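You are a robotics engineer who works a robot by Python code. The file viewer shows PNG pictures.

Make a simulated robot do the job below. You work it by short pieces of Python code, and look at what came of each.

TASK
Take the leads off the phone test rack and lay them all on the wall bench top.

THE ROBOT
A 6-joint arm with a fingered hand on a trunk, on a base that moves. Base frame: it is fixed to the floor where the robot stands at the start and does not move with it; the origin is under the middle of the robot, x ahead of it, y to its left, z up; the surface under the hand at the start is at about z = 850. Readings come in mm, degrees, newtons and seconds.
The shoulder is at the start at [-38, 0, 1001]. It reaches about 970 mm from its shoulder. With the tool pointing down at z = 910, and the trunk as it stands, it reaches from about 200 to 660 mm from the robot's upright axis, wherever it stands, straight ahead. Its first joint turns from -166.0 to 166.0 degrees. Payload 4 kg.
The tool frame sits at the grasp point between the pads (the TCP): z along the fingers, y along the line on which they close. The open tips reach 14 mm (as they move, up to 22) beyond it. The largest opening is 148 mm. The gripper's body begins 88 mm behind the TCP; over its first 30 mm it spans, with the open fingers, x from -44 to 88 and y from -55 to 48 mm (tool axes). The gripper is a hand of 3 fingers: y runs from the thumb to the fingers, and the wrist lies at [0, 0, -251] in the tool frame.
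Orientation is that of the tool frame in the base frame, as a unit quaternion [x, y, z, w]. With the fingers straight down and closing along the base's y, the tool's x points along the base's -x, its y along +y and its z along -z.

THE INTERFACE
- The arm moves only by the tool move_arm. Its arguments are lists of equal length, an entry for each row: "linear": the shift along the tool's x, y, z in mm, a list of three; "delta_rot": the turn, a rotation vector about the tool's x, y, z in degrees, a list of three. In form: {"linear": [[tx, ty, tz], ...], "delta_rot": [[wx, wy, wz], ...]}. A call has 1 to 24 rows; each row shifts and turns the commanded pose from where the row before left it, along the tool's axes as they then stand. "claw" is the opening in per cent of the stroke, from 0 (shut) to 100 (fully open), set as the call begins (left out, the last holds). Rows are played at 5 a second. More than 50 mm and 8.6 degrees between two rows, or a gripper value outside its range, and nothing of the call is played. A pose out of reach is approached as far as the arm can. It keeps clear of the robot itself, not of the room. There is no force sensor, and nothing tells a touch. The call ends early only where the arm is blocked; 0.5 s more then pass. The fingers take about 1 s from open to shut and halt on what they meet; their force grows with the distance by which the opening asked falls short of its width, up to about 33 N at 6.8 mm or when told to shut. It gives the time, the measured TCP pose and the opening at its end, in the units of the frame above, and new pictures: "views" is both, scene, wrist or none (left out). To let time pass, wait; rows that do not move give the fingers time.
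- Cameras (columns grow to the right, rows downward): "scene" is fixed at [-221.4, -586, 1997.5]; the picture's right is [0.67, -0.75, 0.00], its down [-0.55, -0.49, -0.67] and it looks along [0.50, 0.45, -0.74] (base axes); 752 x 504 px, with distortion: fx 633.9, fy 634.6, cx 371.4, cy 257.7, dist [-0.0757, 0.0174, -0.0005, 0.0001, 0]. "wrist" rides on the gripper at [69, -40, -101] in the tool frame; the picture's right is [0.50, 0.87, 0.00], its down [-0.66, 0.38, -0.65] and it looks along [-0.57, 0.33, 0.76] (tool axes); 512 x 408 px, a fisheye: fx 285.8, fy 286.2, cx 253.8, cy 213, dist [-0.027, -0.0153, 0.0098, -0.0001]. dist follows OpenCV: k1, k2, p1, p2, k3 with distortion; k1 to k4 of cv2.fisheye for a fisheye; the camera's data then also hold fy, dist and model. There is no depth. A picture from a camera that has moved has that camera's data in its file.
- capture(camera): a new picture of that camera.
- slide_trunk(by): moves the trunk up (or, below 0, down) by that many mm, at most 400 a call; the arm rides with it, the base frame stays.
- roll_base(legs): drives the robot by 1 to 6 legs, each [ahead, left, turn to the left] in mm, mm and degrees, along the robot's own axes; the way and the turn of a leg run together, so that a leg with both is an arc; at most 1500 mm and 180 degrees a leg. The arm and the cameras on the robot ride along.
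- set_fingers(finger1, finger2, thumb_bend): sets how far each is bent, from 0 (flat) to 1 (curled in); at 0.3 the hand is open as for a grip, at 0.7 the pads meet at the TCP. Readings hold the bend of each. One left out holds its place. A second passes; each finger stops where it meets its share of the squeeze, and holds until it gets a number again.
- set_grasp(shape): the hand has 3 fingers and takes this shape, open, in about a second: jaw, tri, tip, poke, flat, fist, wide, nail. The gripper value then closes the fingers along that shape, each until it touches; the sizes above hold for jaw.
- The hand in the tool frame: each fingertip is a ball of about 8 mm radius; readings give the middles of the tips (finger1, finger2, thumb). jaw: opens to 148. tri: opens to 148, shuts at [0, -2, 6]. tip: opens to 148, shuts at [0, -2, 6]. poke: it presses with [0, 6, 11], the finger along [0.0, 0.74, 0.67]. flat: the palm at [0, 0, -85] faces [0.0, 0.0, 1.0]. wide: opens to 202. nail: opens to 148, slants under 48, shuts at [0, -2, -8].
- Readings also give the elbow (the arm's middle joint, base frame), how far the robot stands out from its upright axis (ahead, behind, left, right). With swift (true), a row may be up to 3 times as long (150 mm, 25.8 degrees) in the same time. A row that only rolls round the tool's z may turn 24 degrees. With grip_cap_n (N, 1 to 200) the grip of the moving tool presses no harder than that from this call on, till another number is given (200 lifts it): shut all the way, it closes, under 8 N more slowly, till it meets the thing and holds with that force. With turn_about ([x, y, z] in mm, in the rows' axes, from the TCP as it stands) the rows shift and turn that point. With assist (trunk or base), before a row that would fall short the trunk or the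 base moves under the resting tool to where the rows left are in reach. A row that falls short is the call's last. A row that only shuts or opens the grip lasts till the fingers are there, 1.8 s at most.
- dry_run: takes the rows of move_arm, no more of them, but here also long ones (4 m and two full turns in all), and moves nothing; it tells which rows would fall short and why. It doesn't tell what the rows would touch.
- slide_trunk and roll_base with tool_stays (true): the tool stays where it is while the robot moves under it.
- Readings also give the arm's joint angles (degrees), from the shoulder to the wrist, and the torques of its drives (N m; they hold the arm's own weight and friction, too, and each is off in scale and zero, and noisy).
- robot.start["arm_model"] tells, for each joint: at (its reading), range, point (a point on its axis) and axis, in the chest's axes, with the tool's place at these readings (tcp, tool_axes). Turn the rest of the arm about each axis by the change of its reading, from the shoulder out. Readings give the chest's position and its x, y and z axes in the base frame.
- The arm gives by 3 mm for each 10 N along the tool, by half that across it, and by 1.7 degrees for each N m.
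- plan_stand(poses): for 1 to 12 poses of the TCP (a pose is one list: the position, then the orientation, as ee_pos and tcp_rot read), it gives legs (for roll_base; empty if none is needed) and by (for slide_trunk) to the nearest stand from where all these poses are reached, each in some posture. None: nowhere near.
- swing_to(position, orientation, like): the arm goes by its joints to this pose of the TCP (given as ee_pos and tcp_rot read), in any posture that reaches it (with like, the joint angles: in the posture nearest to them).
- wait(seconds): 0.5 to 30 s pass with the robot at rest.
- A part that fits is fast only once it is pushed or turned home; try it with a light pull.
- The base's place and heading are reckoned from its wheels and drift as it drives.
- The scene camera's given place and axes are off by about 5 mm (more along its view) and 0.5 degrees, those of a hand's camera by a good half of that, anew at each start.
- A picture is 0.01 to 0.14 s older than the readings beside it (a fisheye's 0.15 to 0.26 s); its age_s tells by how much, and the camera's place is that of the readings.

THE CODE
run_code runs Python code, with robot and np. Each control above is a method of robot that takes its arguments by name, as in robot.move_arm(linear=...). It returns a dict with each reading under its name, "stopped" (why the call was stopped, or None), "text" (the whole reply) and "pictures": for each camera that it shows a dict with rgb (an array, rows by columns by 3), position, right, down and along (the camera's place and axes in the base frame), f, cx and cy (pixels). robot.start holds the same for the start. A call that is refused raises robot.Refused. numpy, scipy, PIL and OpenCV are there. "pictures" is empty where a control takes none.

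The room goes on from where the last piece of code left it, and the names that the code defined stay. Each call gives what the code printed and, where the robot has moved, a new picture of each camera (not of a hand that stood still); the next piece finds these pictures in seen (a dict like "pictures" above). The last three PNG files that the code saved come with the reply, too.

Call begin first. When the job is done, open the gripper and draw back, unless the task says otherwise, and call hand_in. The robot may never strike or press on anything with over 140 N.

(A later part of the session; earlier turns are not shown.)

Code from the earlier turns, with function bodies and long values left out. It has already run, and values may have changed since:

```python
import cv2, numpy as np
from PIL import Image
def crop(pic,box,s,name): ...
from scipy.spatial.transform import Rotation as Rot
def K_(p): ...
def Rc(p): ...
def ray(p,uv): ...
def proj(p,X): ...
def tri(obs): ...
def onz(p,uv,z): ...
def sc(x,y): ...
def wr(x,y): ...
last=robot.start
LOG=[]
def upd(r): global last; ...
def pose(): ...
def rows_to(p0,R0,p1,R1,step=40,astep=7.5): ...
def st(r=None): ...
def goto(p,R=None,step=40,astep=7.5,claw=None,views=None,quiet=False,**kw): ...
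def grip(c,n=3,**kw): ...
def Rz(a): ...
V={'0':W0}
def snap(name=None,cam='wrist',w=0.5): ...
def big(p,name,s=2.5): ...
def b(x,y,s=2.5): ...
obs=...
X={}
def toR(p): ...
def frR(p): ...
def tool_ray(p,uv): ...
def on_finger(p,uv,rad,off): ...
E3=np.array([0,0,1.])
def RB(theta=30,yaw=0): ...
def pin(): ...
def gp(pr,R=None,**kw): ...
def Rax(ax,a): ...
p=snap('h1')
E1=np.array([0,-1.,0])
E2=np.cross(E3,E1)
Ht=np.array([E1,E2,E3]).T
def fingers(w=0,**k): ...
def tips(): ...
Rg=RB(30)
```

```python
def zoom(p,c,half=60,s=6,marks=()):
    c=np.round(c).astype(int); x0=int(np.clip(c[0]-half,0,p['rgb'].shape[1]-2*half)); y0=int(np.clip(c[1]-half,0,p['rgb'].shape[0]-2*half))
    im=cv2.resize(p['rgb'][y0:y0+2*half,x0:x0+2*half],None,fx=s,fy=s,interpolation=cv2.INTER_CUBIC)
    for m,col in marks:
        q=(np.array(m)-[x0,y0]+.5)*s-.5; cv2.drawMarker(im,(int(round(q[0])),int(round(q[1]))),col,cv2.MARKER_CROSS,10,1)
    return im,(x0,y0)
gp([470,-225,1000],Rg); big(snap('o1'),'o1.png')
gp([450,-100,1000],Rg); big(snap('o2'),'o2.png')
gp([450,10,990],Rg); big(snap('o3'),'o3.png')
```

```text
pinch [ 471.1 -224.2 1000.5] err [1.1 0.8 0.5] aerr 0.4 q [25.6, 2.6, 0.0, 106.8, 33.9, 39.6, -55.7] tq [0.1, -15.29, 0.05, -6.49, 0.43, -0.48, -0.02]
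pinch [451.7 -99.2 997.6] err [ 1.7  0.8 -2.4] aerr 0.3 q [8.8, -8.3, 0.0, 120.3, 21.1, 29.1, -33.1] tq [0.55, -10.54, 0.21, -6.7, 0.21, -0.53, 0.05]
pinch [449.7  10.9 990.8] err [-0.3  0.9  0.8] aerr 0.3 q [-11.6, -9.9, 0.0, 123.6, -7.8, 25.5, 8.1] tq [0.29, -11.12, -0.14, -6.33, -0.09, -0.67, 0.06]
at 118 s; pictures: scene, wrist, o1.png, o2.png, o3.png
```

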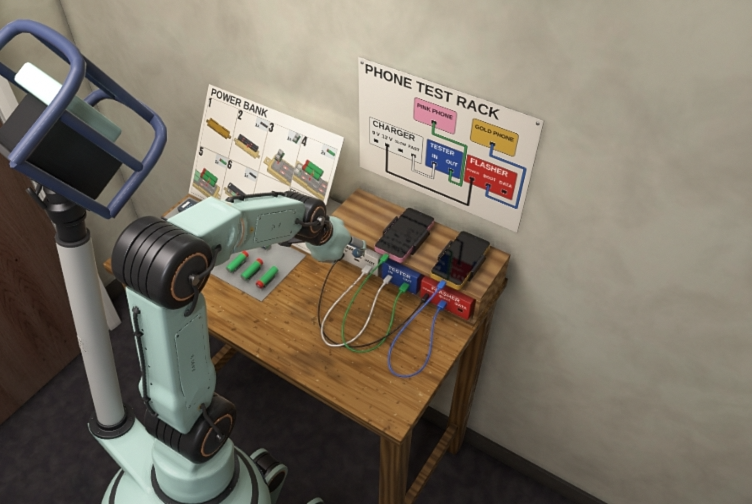

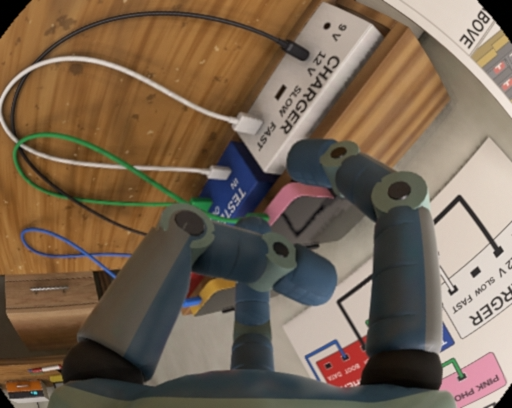

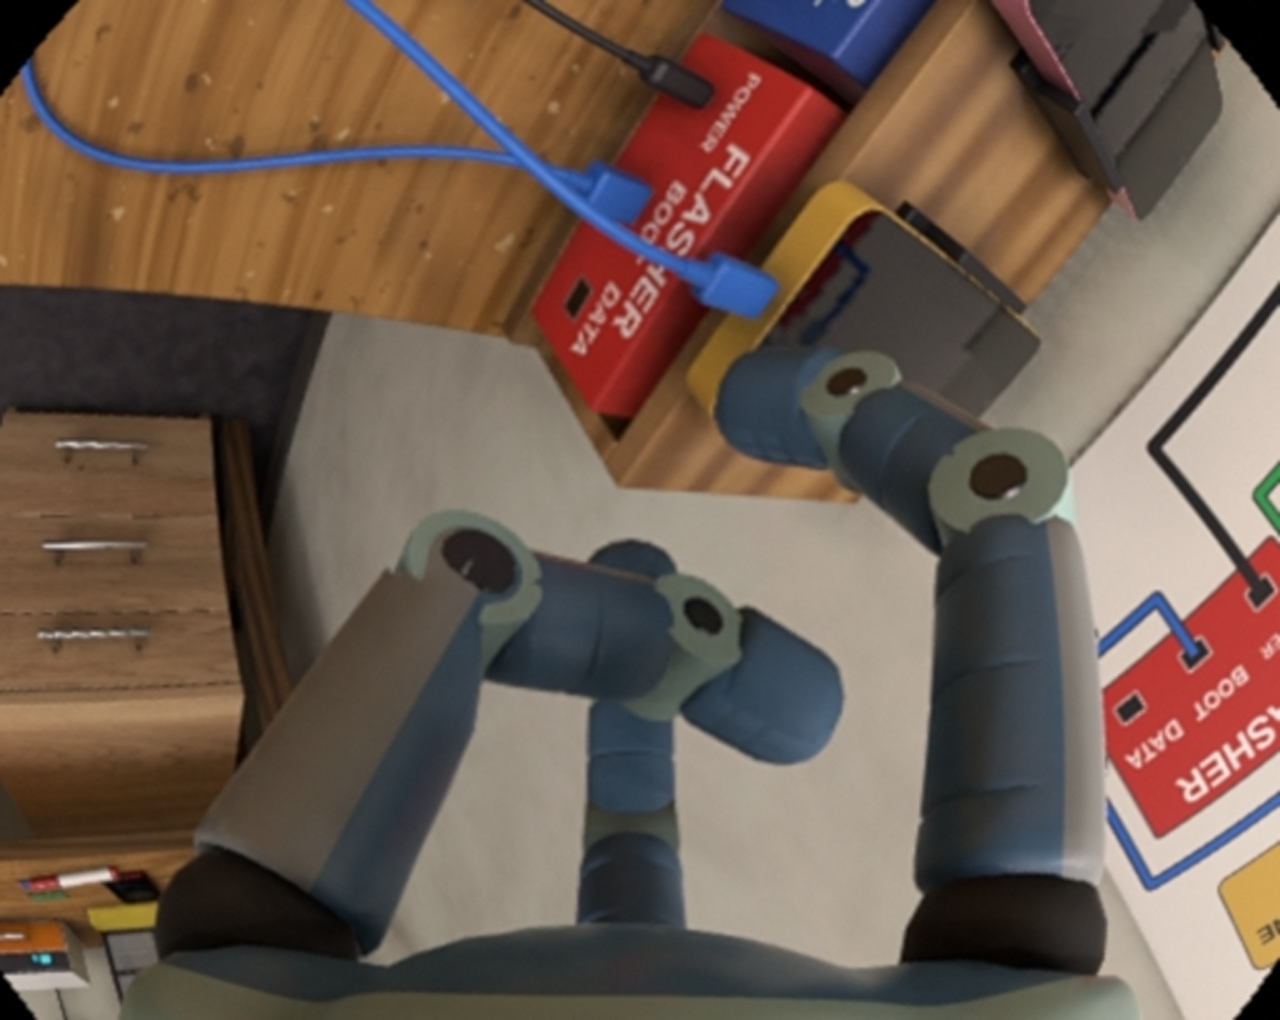

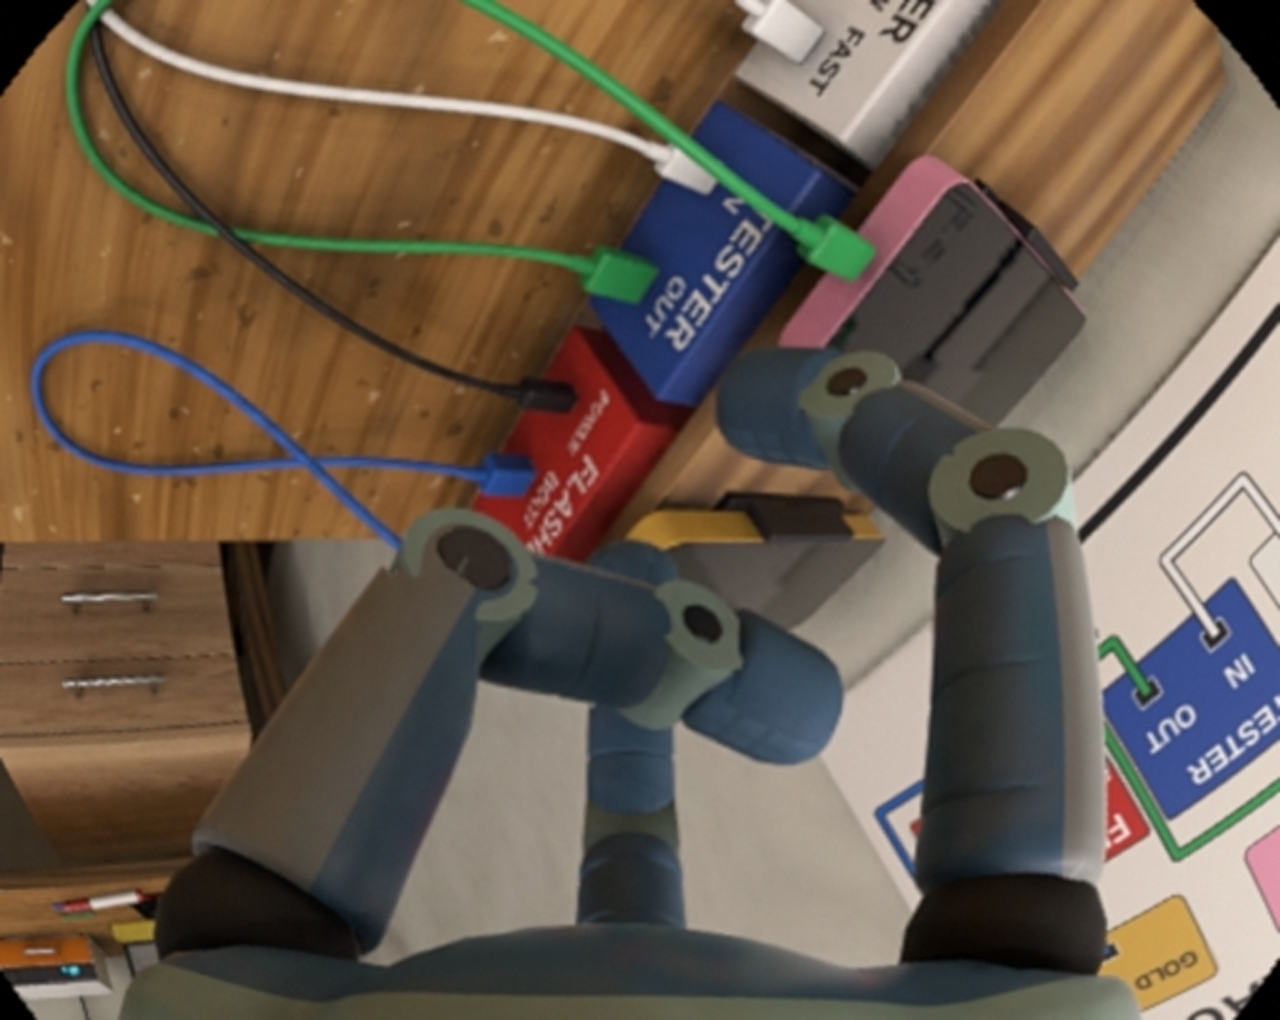

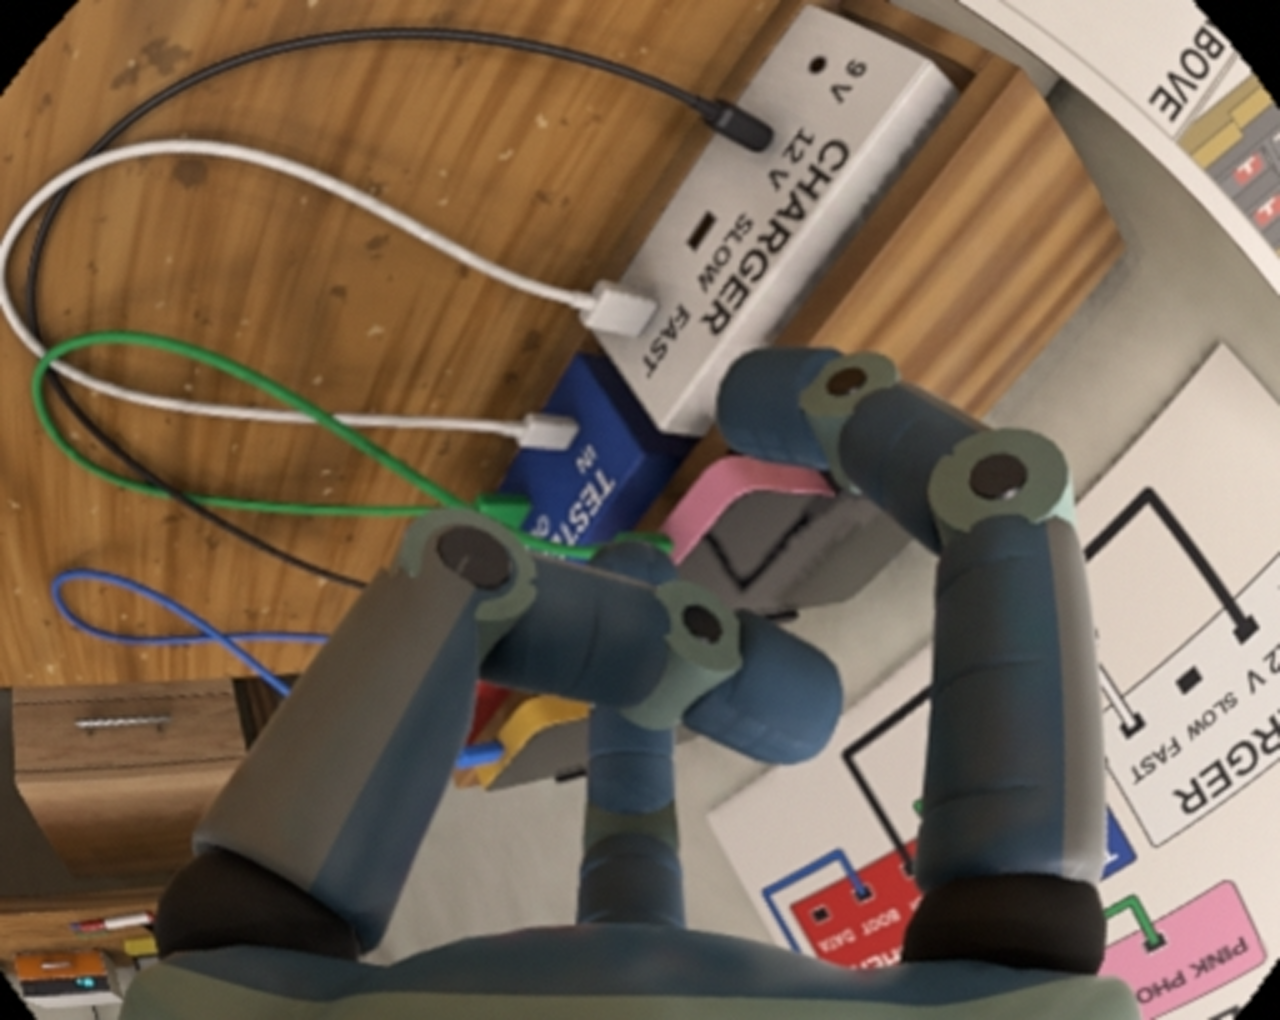

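```python
from scipy.optimize import least_squares
V['0']['tcp']=(np.array(robot.start['ee_pos']),Rot.from_quat(robot.start['tcp_rot']))
O={k:{v:(uv if v=='0' else b(*uv)) for v,uv in o.items()} for k,o in obs.items() if k not in('speck','redBR','redTL','redTR','rackTR','rackTL')}
add={'o1':{'blue_ph':(737,285),'black_fl':(680,82),'data':(577,299)},
'o2':{'green_ph':(840,248),'green_box':(620,277),'black_fl':(547,396),'blue_box':(508,475),'white_ch':(785,28)},
'o3':{'black_ch':(741,127),'white_ch':(620,310),'white_t':(548,432),'9v':(817,65),'slow':(702,231),'spot':(189,172)},
'h1':{'blue_ph':(627,351),'green_ph':(105,390),'white_t':(243,383),'black_ch':(21,415)},
'f':{'blue_ph':(546,582),'black_fl':(632,479),'black_ch':(1059,484),'9v':(1094,502)}}
for v,o in add.items():
    for k,uv in o.items(): O[k][v]=b(*uv)
def corr(p,c):
    Rm=Rc(p); q=dict(p); q['position']=p['position']+Rm.T@c[3:6]
    Rn=Rot.from_rotvec(c[:3],degrees=True).as_matrix()@Rm
    q['right'],q['down'],q['along']=Rn; return q
ks=list(O); vs=sorted({v for o in O.values() for v in o})
def res(x):
    c=x[:6];r=[c[:3]/0.3,c[3:]/2.5]
    for j,v in enumerate(vs):
        dv=x[6+3*len(ks)+6*j:][:6]; r.append(dv/np.array([.12,.12,.12,.5,.5,.5])); q=corr(V[v],c+dv)
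        for i,k in enumerate(ks):
            if v in O[k]: r.append((proj(q,x[6+3*i:9+3*i])-O[k][v])/0.6)
    return np.concatenate(r)
x0=np.r_[np.zeros(6),np.concatenate([X[k] for k in ks]),np.zeros(6*len(vs))]
s=least_squares(res,x0); CC=s.x[:6]; print(np.round(CC,2).tolist(),np.sqrt(np.mean(s.fun**2)))
PL={k:toR(s.x[6+3*i:9+3*i]) for i,k in enumerate(ks)}
for k in ks: print(k,PL[k])
def boxpts(c,L,W,H): return np.array([frR(np.array(c)+[a*L/2,b_*W/2,h*H/2]) for a in(-1,1) for b_ in(-1,1) for h in(-1,1)])
dims={'blue_ph':(21,12,7),'blue_box':(21,16,8),'black_fl':(22,9,9),'green_box':(21,16,8),'green_ph':(21,12,7),'white_t':(21,12,7),'white_ch':(21,16,8),'black_ch':(22,9,9)}
ims=[]
for v,k in [('o1','blue_ph'),('h1','blue_ph'),('o1','black_fl'),('o2','green_box'),('o3','white_ch'),('o3','black_ch')]:
    q=corr(V[v],CC); im,_=zoom(q,proj(q,frR(PL[k])),30,7,[(m,(255,255,0)) for m in proj(q,boxpts(PL[k],*dims[k]))]); ims.append(im)
Image.fromarray(np.vstack([np.hstack(ims[:3]),np.hstack(ims[3:])])).save('a.png')
```

```text
[0.03, 0.01, -0.08, 0.71, 1.13, 2.37] 0.3889606574368685
blue_ph [ 507.7 -198.2  953.5]
blue_box [ 509.5 -205.5  885.8]
black_fl [ 507.  -163.7  886.1]
green_box [ 506.7 -108.6  887.2]
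white_t [507.6 -63.5 887. ]
green_ph [507.5 -53.4 953.5]
white_ch [506.3  -6.9 887.3]
black_ch [506.5  67.4 887.2]
data [ 518.9 -246.   885.7]
slow [519.3  29.6 886. ]
9v [519.   99.2 886.2]
spot [363.   -4.9 850.5]
at 118 s; pictures: a.png
```

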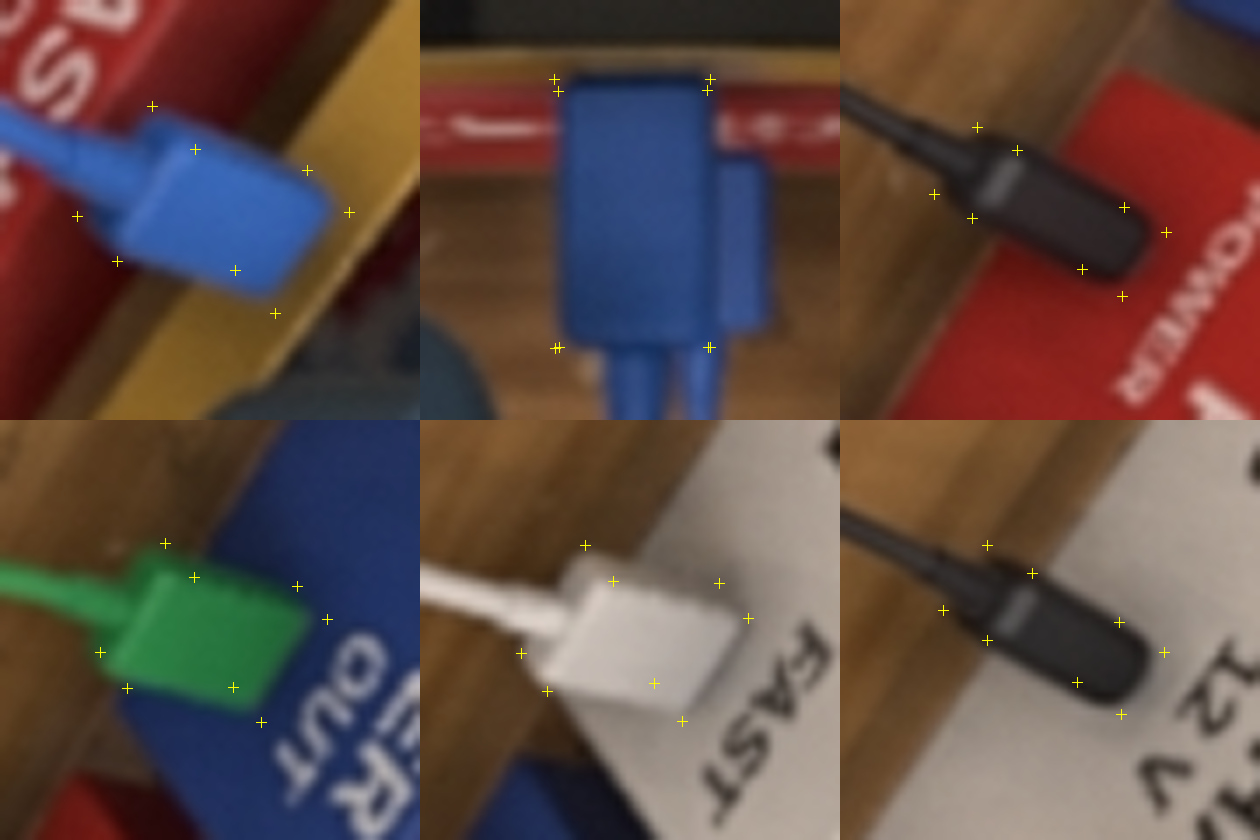

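```python
PP=-8.0*E1+6*E3
def gpx(pr,R=None,tol=0.8,n=4,**kw):
    R=pose()[1] if R is None else R
    for i in range(n):
        r=gp(pr,R,quiet=True,**kw)
        if r['stopped'] or np.linalg.norm(pin()-pr)<tol: break
    print('pinch',pin(),'err',pin()-np.array(pr),'aerr %.1f'%np.degrees((pose()[1].inv()*R).magnitude()),'q',r['joint angles'],'tq',r['joint torques'],i)
    return r
def look(name='a.png',half=90,s=6,key=None,extra=()):
    p=snap(key); q=corr(p,CC); t,R=pose()
    mk=[(proj(q,t+R.apply(T)),(255,255,0)) for T in last['fingertips'][:2]]+[(proj(q,t+R.apply(PP)),(255,0,0))]+[(proj(q,frR(e)),(0,255,255)) for e in extra]
    im,_=zoom(p,proj(q,t+R.apply(PP)),half,s,mk); Image.fromarray(im).save(name); return p
gp([470,-198,1005],Rg)
fingers(finger1=0.62,finger2=0.62)
gpx([498,-198.2,975],Rg,step=20)
gpx([502,-198.2,953.5],Rg,step=8)
tips();look(extra=[PL['blue_ph']]);
```

```text
pinch [ 471.7 -200.  1006.4] err [ 1.7 -2.   1.4] aerr 0.2 q [22.6, 0.3, 0.0, 108.6, 31.7, 38.3, -51.4] tq [0.32, -14.33, 0.37, -6.35, 0.21, -0.42, -0.01]
bend [0.62, 0.62, 1.0] tips(e1,e2,e3) [[-10.5, 20.2, 6.4], [-11.3, -19.4, 5.4], [-30.1, -0.4, -38.6]] gap12 23.6 mid [ 473.7 -199.4 1007.5]
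pinch [ 496.7 -198.9  975.6] err [-1.3 -0.7  0.6] aerr 0.5 q [19.9, 4.9, 0.0, 107.7, 32.2, 33.2, -51.1] tq [-0.05, -15.23, 0.57, -7.08, 0.19, -0.47, 0.03] 3
pinch [ 500.9 -197.7  953.9] err [-1.1  0.5  0.4] aerr 0.5 q [19.5, 6.9, 0.0, 108.8, 34.5, 30.4, -53.7] tq [1.41, -15.79, -0.04, -6.83, 0.31, -0.3, -0.03] 3
bend [0.62, 0.62, 1.0] tips(e1,e2,e3) [[-10.5, 20.2, 6.4], [-11.3, -19.4, 5.4], [-29.1, 0.1, -38.3]] gap12 23.6 mid [ 503.3 -197.3  955.5]
at 127 s; pictures: scene, wrist, a.png
```

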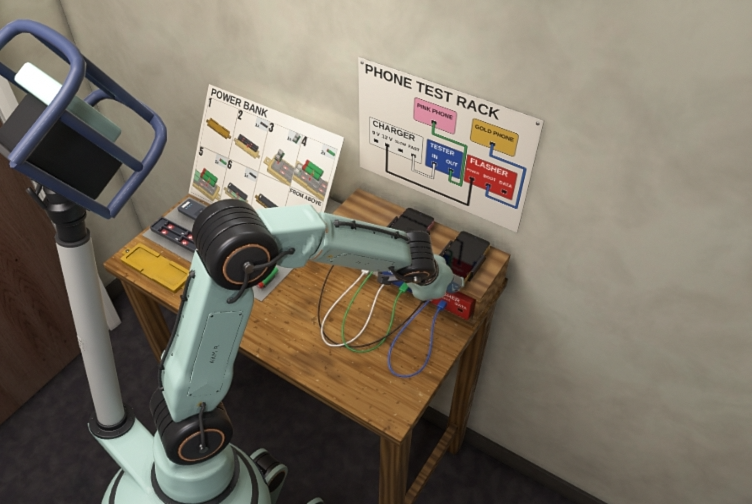

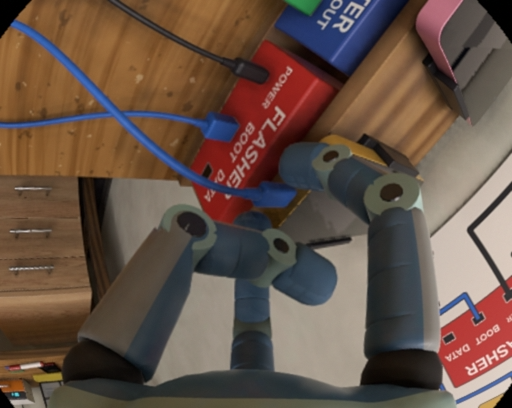

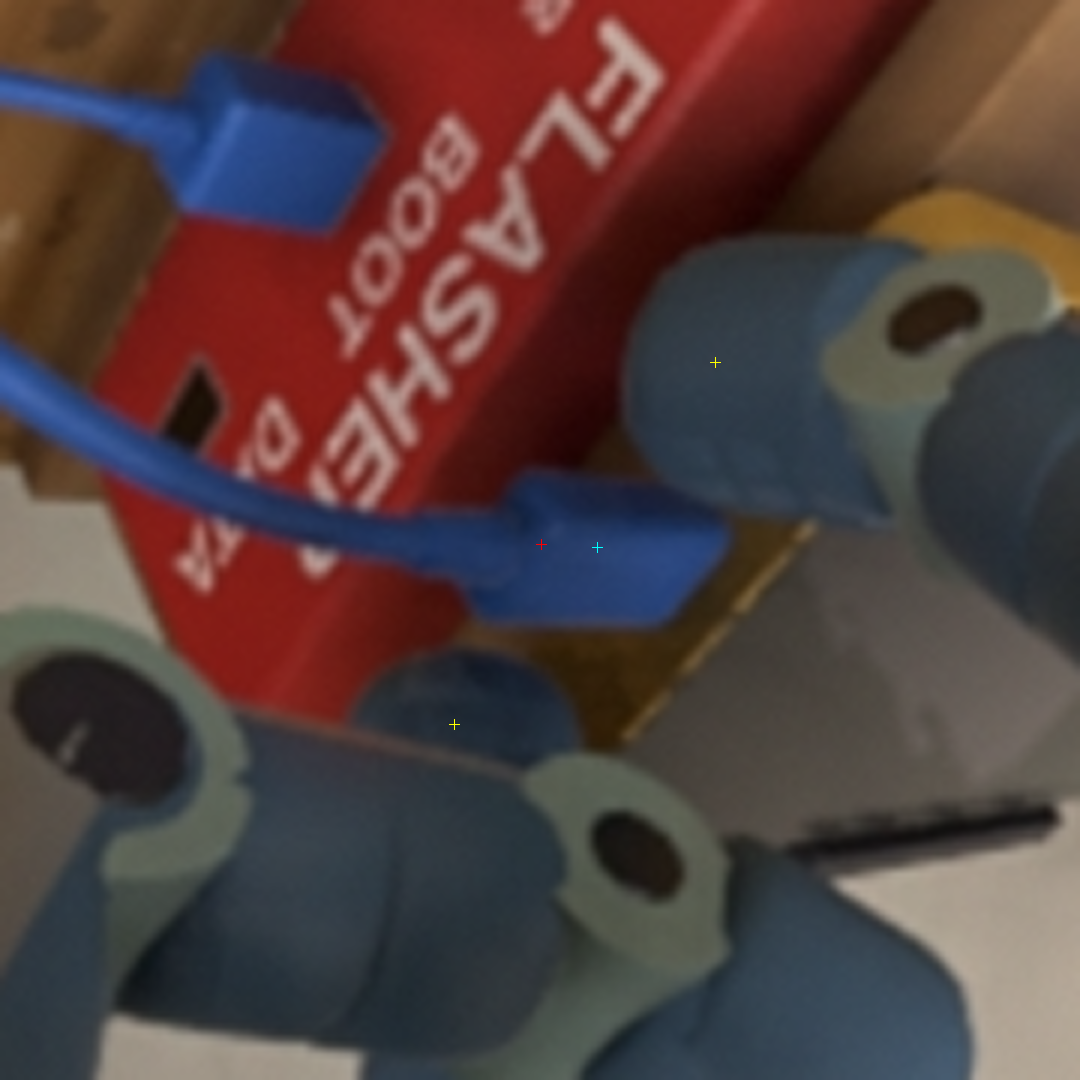

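```python
def rel(d,n=1,step=None,**kw):
    R=pose()[1]; d=np.array(d,float)
    if step: n=max(1,int(np.ceil(np.linalg.norm(d)/step)))
    v=R.inv().apply(frR(d))/n
    while n>0:
        m=min(n,24);n-=m
        r=upd(robot.move_arm(linear=[v.tolist()]*m,delta_rot=[[0,0,0]]*m,**kw))
        if r['stopped']:break
    print('pinch',pin(),'stop',r['stopped'],'q',r['joint angles'],'tq',r['joint torques']); return r
rel([3.5,0,0],2)
fingers(finger1=0.73,finger2=0.73,w=0.5)
print(last['joint torques'],pin())
look(key='bp0');
```

```text
pinch [ 506.3 -198.6  954.6] stop None q [19.2, 7.4, 0.0, 107.9, 33.9, 30.7, -52.9] tq [0.49, -15.63, 0.14, -6.82, 0.21, -0.4, 0.04]
bend [0.67, 0.67, 1.0] tips(e1,e2,e3) [[-4.2, 11.3, 6.9], [-4.2, -12.2, 6.8], [-28.1, -0.4, -37.6]] gap12 7.5 mid [ 503.1 -199.2  952.8]
[2.08, -14.81, 0.18, -5.05, -0.17, 0.09, 0.05] [ 506.  -198.7  955.5]
at 130 s; pictures: scene, wrist, a.png
```

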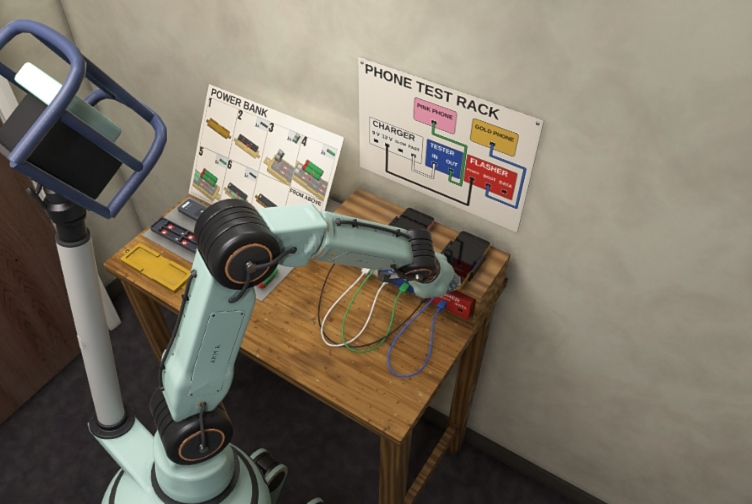

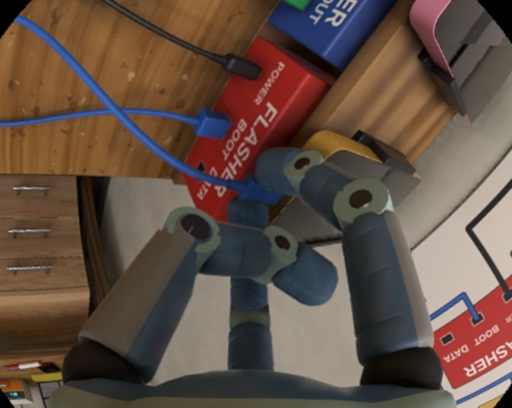

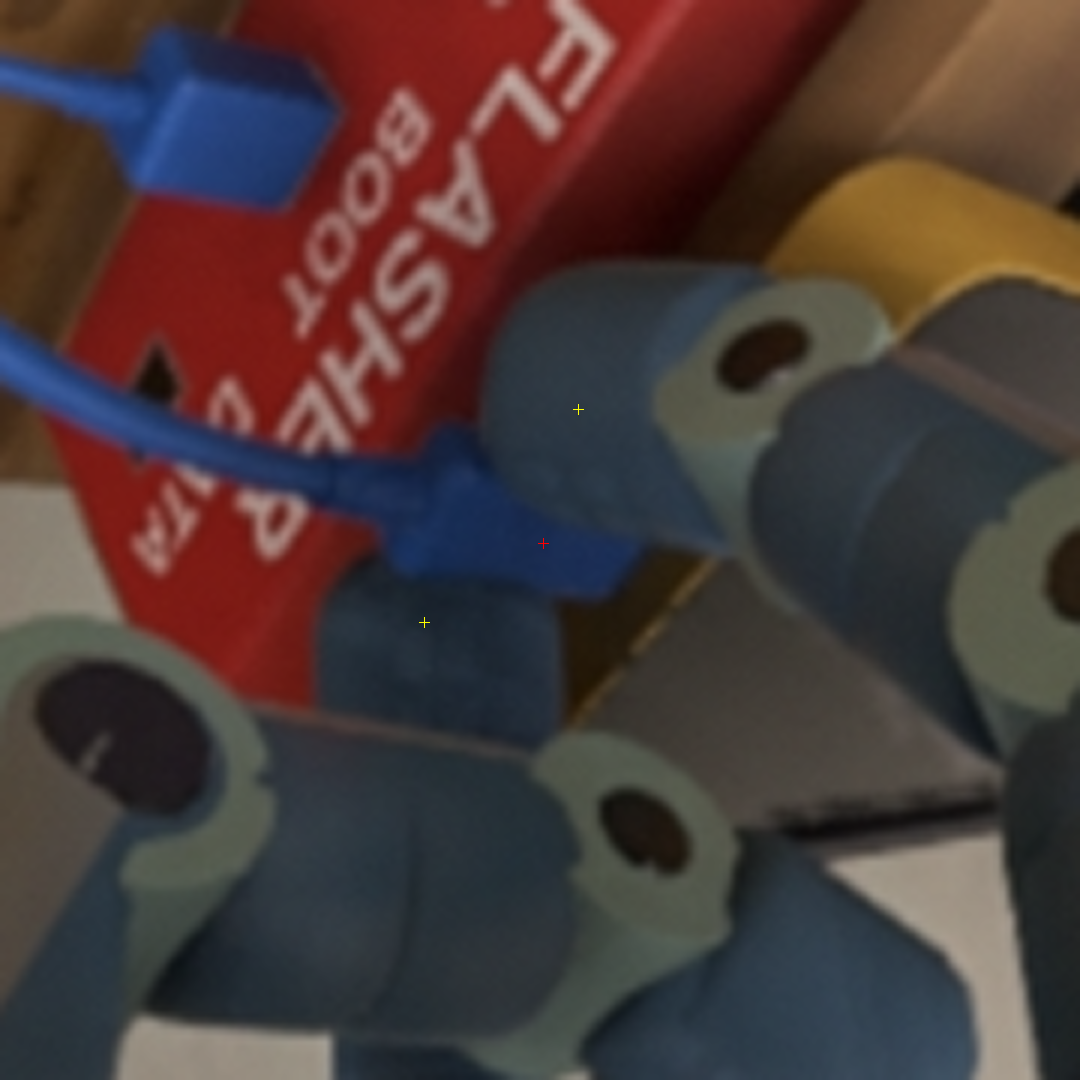

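```python
for i in range(3):
    rel([-4,0,0],2); tips()
look(key='bp1');
```

```text
pinch [ 503.1 -198.9  954.3] stop None q [19.5, 7.0, 0.0, 108.5, 34.7, 30.4, -53.7] tq [2.2, -14.55, 0.49, -3.91, -0.58, 0.57, 0.1]
bend [0.67, 0.66, 1.0] tips(e1,e2,e3) [[-5.3, 10.6, 7.1], [-5.9, -11.7, 8.7], [-29.0, 0.4, -37.3]] gap12 6.4 mid [ 502.  -199.5  951.4]
pinch [ 499.1 -198.4  953.8] stop None q [19.6, 6.6, 0.0, 109.3, 35.1, 30.2, -54.3] tq [2.23, -13.96, 0.5, -4.66, -0.41, 0.49, 0.02]
bend [0.67, 0.67, 1.0] tips(e1,e2,e3) [[-5.5, 11.0, 7.1], [-5.7, -11.7, 7.6], [-27.7, 0.0, -37.8]] gap12 6.7 mid [ 497.7 -198.8  951.4]
pinch [ 493.8 -198.4  955.1] stop None q [20.0, 6.0, 0.0, 110.1, 35.5, 30.3, -55.0] tq [1.34, -15.96, 0.72, -6.2, 0.21, -0.31, 0.02]
bend [0.71, 0.7, 1.0] tips(e1,e2,e3) [[-2.0, 7.2, 5.4], [-0.8, -8.3, 5.4], [-27.7, 0.0, -37.8]] gap12 -0.5 mid [ 487.8 -198.9  952.2]
at 133 s; pictures: scene, wrist, a.png
```

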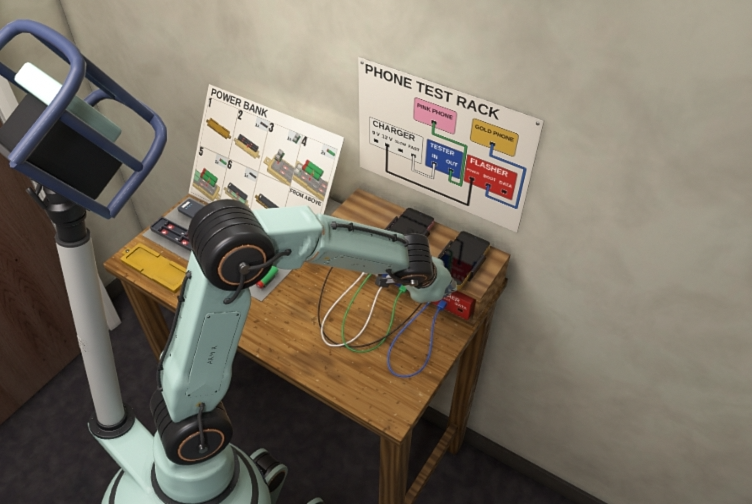

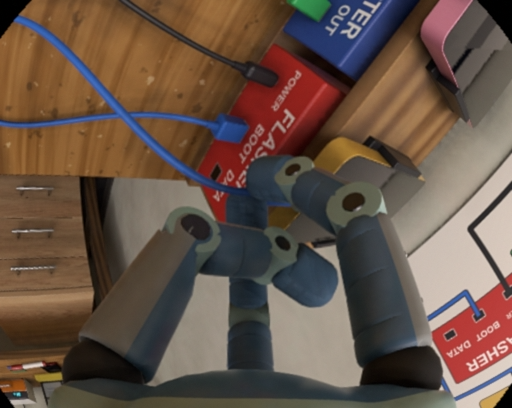

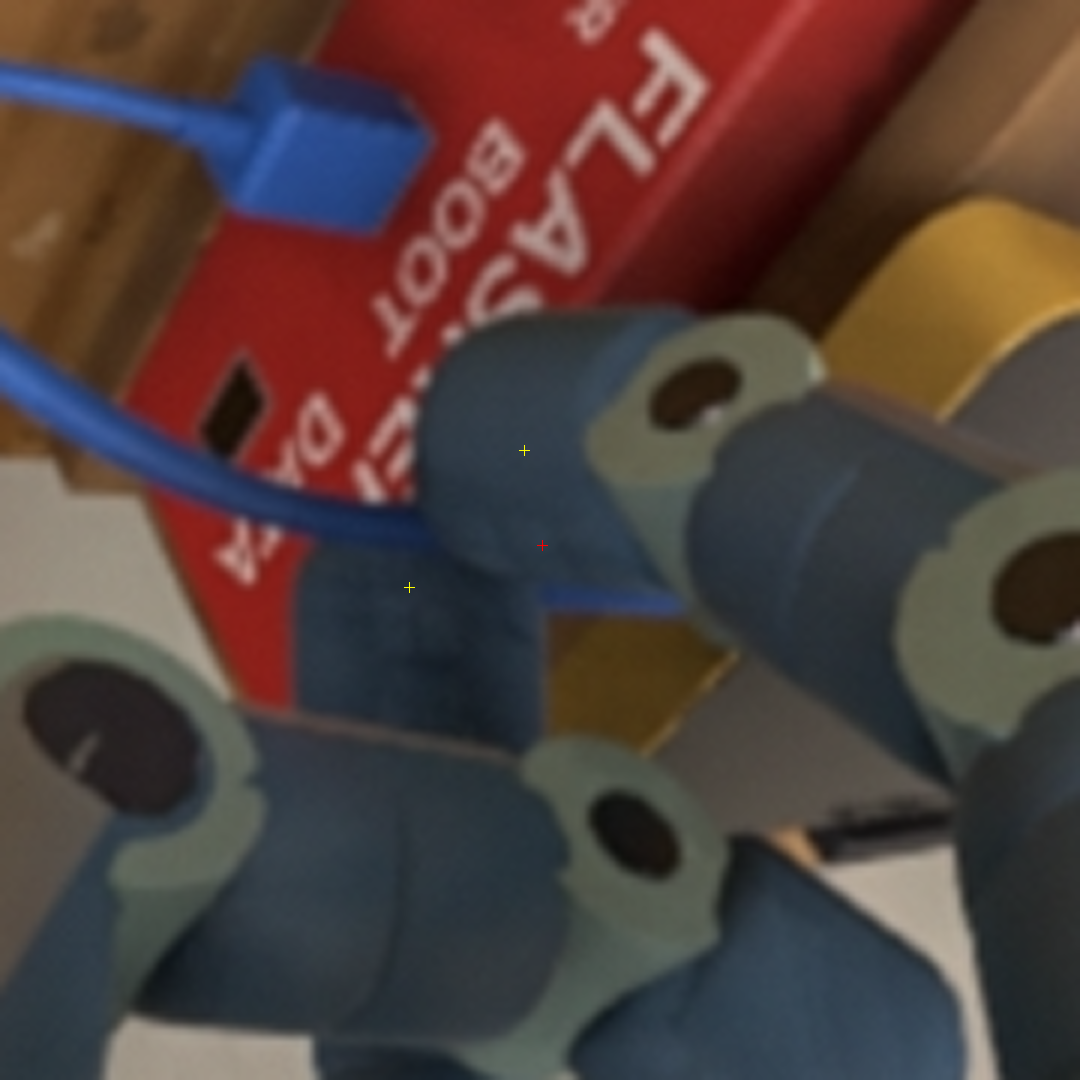

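```python
AM=robot.start['arm_model']
def jac(rd,pt=None):
    q=np.array(rd['joint angles'])-np.array(AM['at']); C=np.array(rd['chest axes']).T; c0=np.array(rd['chest position'])
    T=np.eye(4);ax=[];pts=[]
    for i in range(7):
        a=np.array(AM['axis'][i]);p=np.array(AM['point'][i])
        ax.append(C@T[:3,:3]@a);pts.append(c0+C@(T[:3,:3]@p+T[:3,3]))
        if np.linalg.norm(a)>0:
            R=Rot.from_rotvec(a/np.linalg.norm(a)*q[i],degrees=True).as_matrix();D=np.eye(4);D[:3,:3]=R;D[:3,3]=p-R@p;T=T@D
    pt=np.array(rd['ee_pos'])+Rot.from_quat(rd['tcp_rot']).apply(PP)
    return np.array([np.cross(a,(pt-p)/1000) for a,p in zip(ax,pts)])
SIG=np.array([.7,.7,1e3,.4,.1,.1,.05])
def force(rd,ref):
    d=np.array(rd['joint torques'])-ref; J=jac(rd)
    return toR(np.linalg.lstsq(J/SIG[:,None],d/SIG,rcond=None)[0])   # force that the hand exerts
ref=np.array([0.6,-15.7,0.2,-6.8,0.23,-0.38,0.02])
for rd in LOG[-8:]: print(rd['time'],force(rd,ref))
fingers(finger1=0.62,finger2=0.62)
gpx([507,-198.2,956],Rg,step=6,n=2)
tips();look(extra=[PL['blue_ph']]);
```

```text
127.8 [ 0.1 -0.1 -0.1]
128.9 [-3.3 -0.7 -1.6]
129.4 [-3.8 -0.6 -1.1]
129.9 [-3.5 -0.7 -1.6]
130.6 [-7.7 -0.6 -1.1]
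131.5 [-6.  -0.2 -1.3]
132.4 [-1.  -0.1  0.1]
132.9 [-0.3  0.2 -0.6]
bend [0.62, 0.62, 1.0] tips(e1,e2,e3) [[-11.0, 20.3, 6.0], [-10.3, -20.1, 6.2], [-27.8, -0.5, -39.0]] gap12 24.4 mid [ 496.  -198.3  956.4]
pinch [ 507.5 -195.9  955.1] err [ 0.5  2.3 -0.9] aerr 0.4 q [19.2, 7.6, 0.0, 107.7, 34.8, 31.1, -53.3] tq [-0.06, -16.82, -0.18, -6.79, 0.48, -0.44, -0.04] 1
bend [0.62, 0.62, 1.0] tips(e1,e2,e3) [[-10.9, 20.6, 6.1], [-10.3, -20.1, 6.2], [-28.1, 0.0, -37.8]] gap12 24.7 mid [ 509.8 -195.7  956.3]
at 136 s; pictures: scene, wrist, a.png
```

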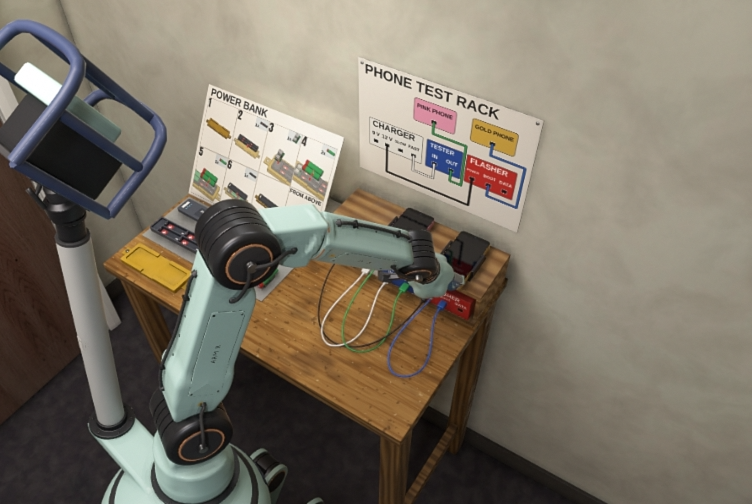

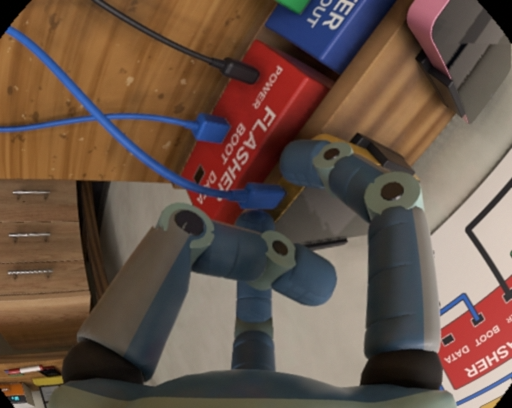

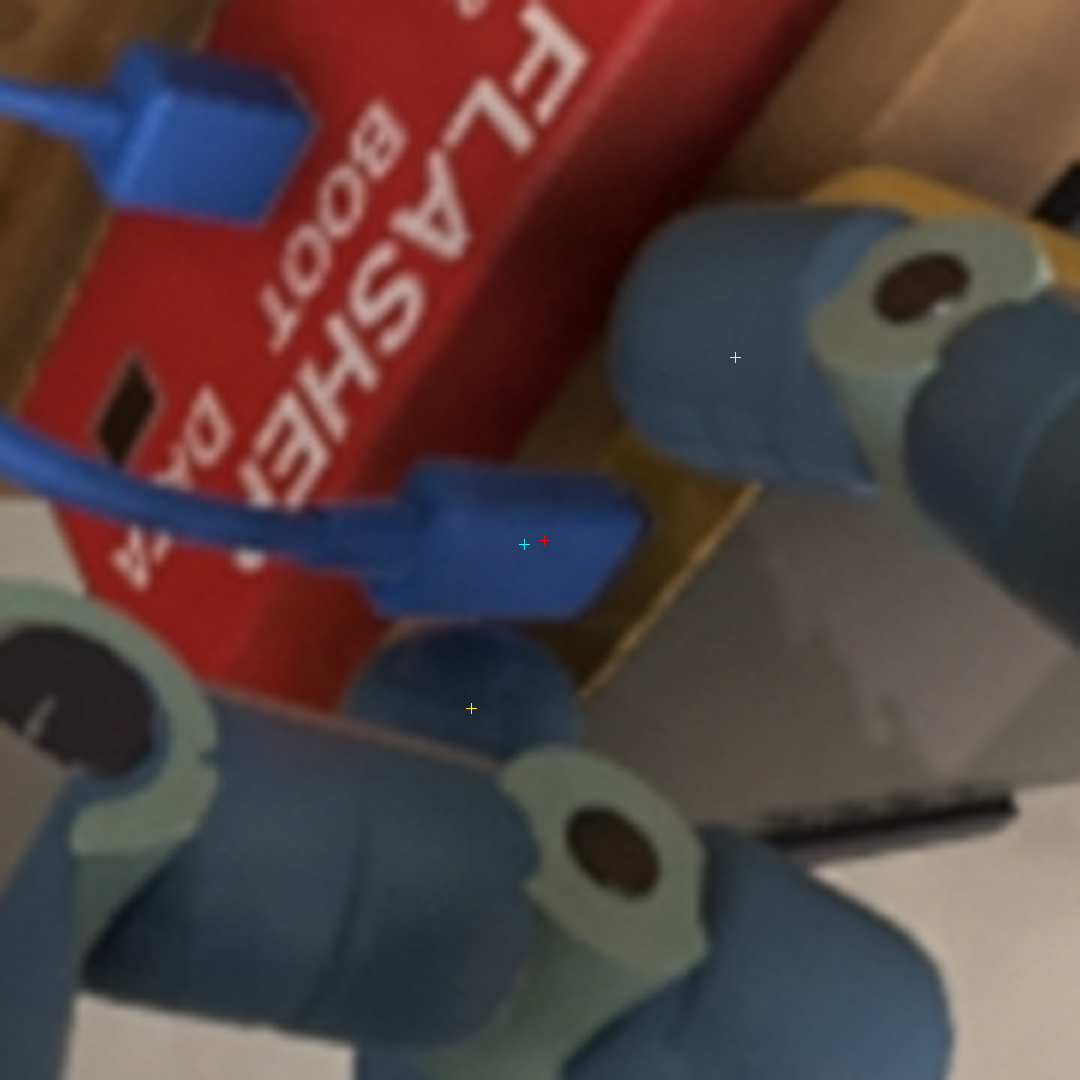

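```python
def status(tag=''):
    T=np.array(last['fingertips']); t,R=pose()
    print(tag,'F',force(last,ref),'pin',pin(),'mid',toR(t+R.apply((T[0]+T[1])/2)),'gap %.1f'%(np.linalg.norm(T[0]-T[1])-16),'bend',last['bend'][:2],'e1,e3',((T[0]+T[1])/2@Ht)[[0,2]])
def gap12():
    T=np.array(last['fingertips']); return np.linalg.norm(T[0]-T[1])-16
def mv(d,n=1,**kw):
    v=pose()[1].inv().apply(frR(d))/n
    return upd(robot.move_arm(linear=[v.tolist()]*n,delta_rot=[[0,0,0]]*n,**kw))
def getref(n=3):
    global ref
    ref=np.mean([upd(robot.wait(seconds=0.5))['joint torques'] for i in range(n)],axis=0)
mv([0,-2,0]); getref(); status('open')
upd(robot.set_fingers(finger1=0.8,finger2=0.8)); status('closed'); upd(robot.wait(seconds=1)); status('closed')
look(key='bp2');
```

```text
open F [ 0.1  0.  -0.6] pin [ 505.5 -197.7  955.4] mid [ 508.5 -200.6  955.8] gap 25.6 bend [0.63, 0.6] e1,e3 [-10.8   7.1]
closed F [-5.2  1.5  0. ] pin [ 508.2 -198.6  956.1] mid [ 507.3 -199.9  954.6] gap 8.8 bend [0.68, 0.65] e1,e3 [-6.5  6.8]
closed F [-4.3  1.5 -1. ] pin [ 508.2 -198.6  956.1] mid [ 507.3 -199.9  954.6] gap 8.8 bend [0.68, 0.65] e1,e3 [-6.5  6.8]
at 141 s; pictures: scene, wrist, a.png
```

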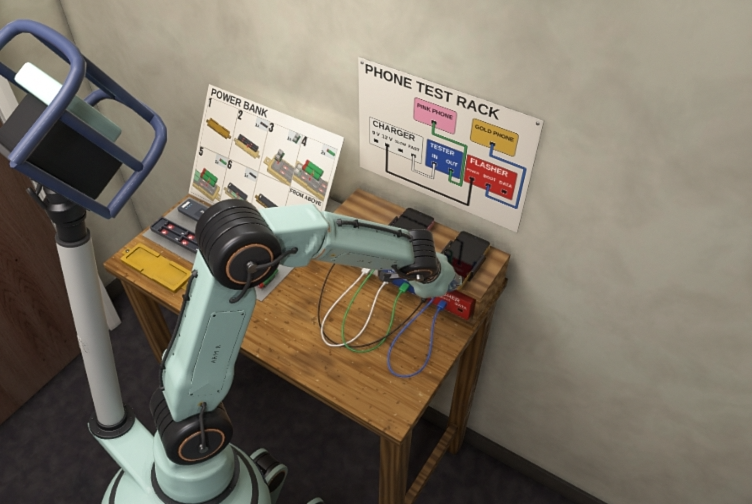

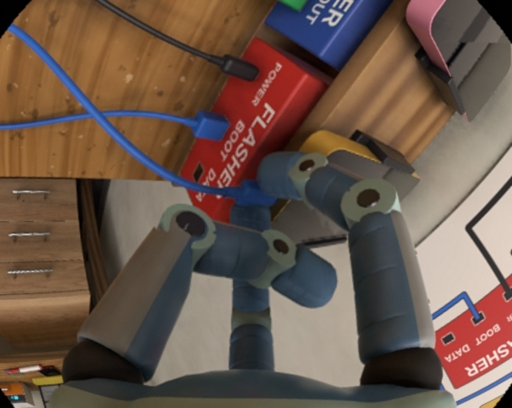

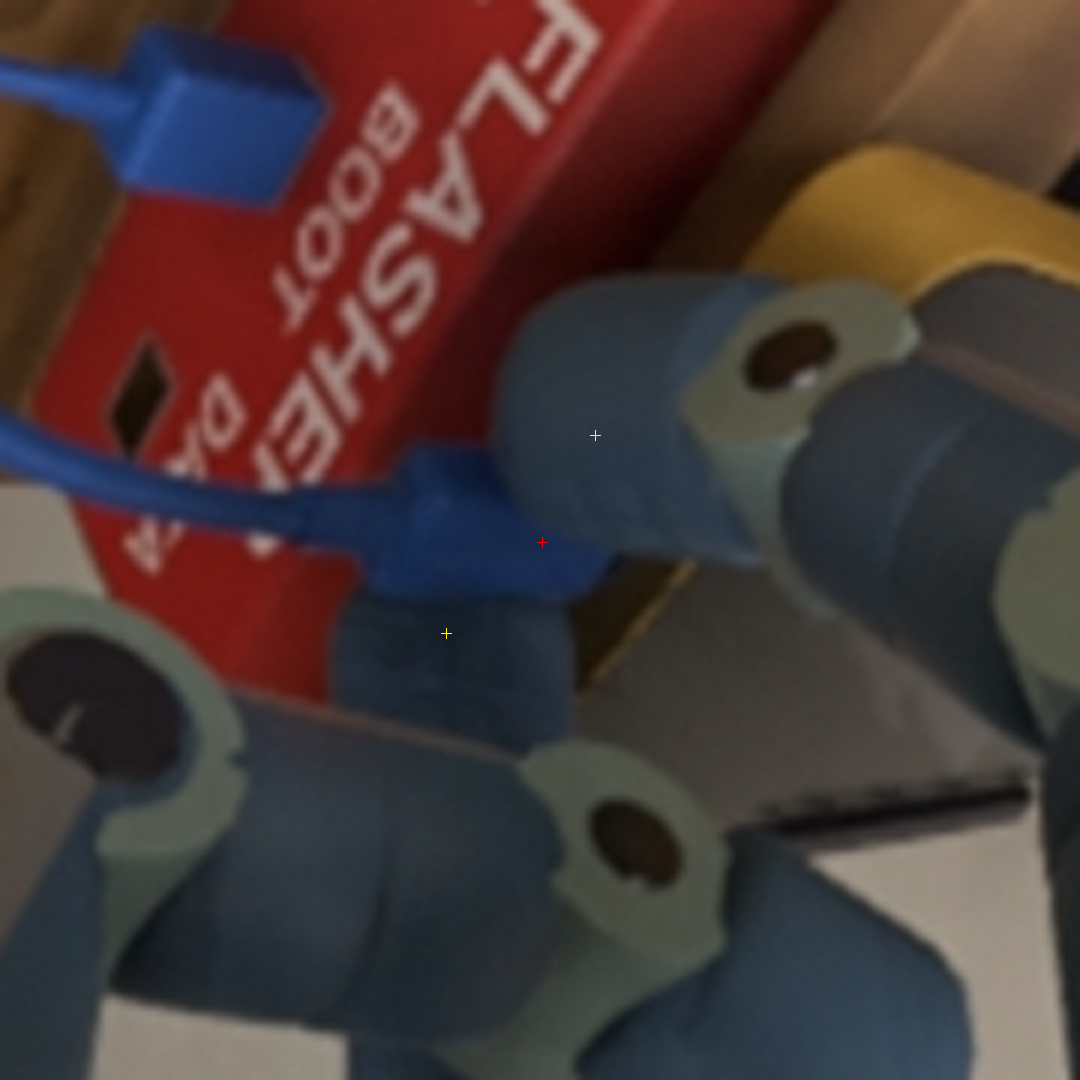

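```python
for i in range(7):
    mv([-1.5,0,0]); status(i)
    if gap12()<4: break
look(key='bp3');
```

```text
0 F [-5.1  1.2 -1.4] pin [ 506.8 -198.5  954.7] mid [ 505.8 -199.8  953.3] gap 8.8 bend [0.68, 0.65] e1,e3 [-6.4  6.7]
1 F [-5.7  1.1 -1.2] pin [ 506.3 -198.4  954.8] mid [ 505.6 -199.7  953.5] gap 8.7 bend [0.68, 0.65] e1,e3 [-6.8  6.7]
2 F [-6.7  0.8  0.2] pin [ 503.4 -198.9  954.3] mid [ 502.5 -199.7  953.2] gap 7.8 bend [0.68, 0.65] e1,e3 [-6.7  6.5]
3 F [-6.   0.9 -0.7] pin [ 501.6 -198.1  955.3] mid [ 501.1 -199.6  954. ] gap 9.2 bend [0.68, 0.65] e1,e3 [-6.9  6.8]
4 F [-6.9  1.1  1. ] pin [ 498.6 -197.9  955.7] mid [ 498.  -199.4  954.4] gap 9.2 bend [0.68, 0.65] e1,e3 [-6.9  6.8]
5 F [-6.5  0.9  0.5] pin [ 499.  -199.1  954.7] mid [ 498.5 -200.6  953.4] gap 9.2 bend [0.68, 0.65] e1,e3 [-6.9  6.8]
6 F [-5.8  1.8 -0.5] pin [ 497.  -197.5  954.2] mid [ 496.5 -199.   952.9] gap 9.2 bend [0.68, 0.65] e1,e3 [-6.9  6.8]
at 145 s; pictures: scene, wrist, a.png
```

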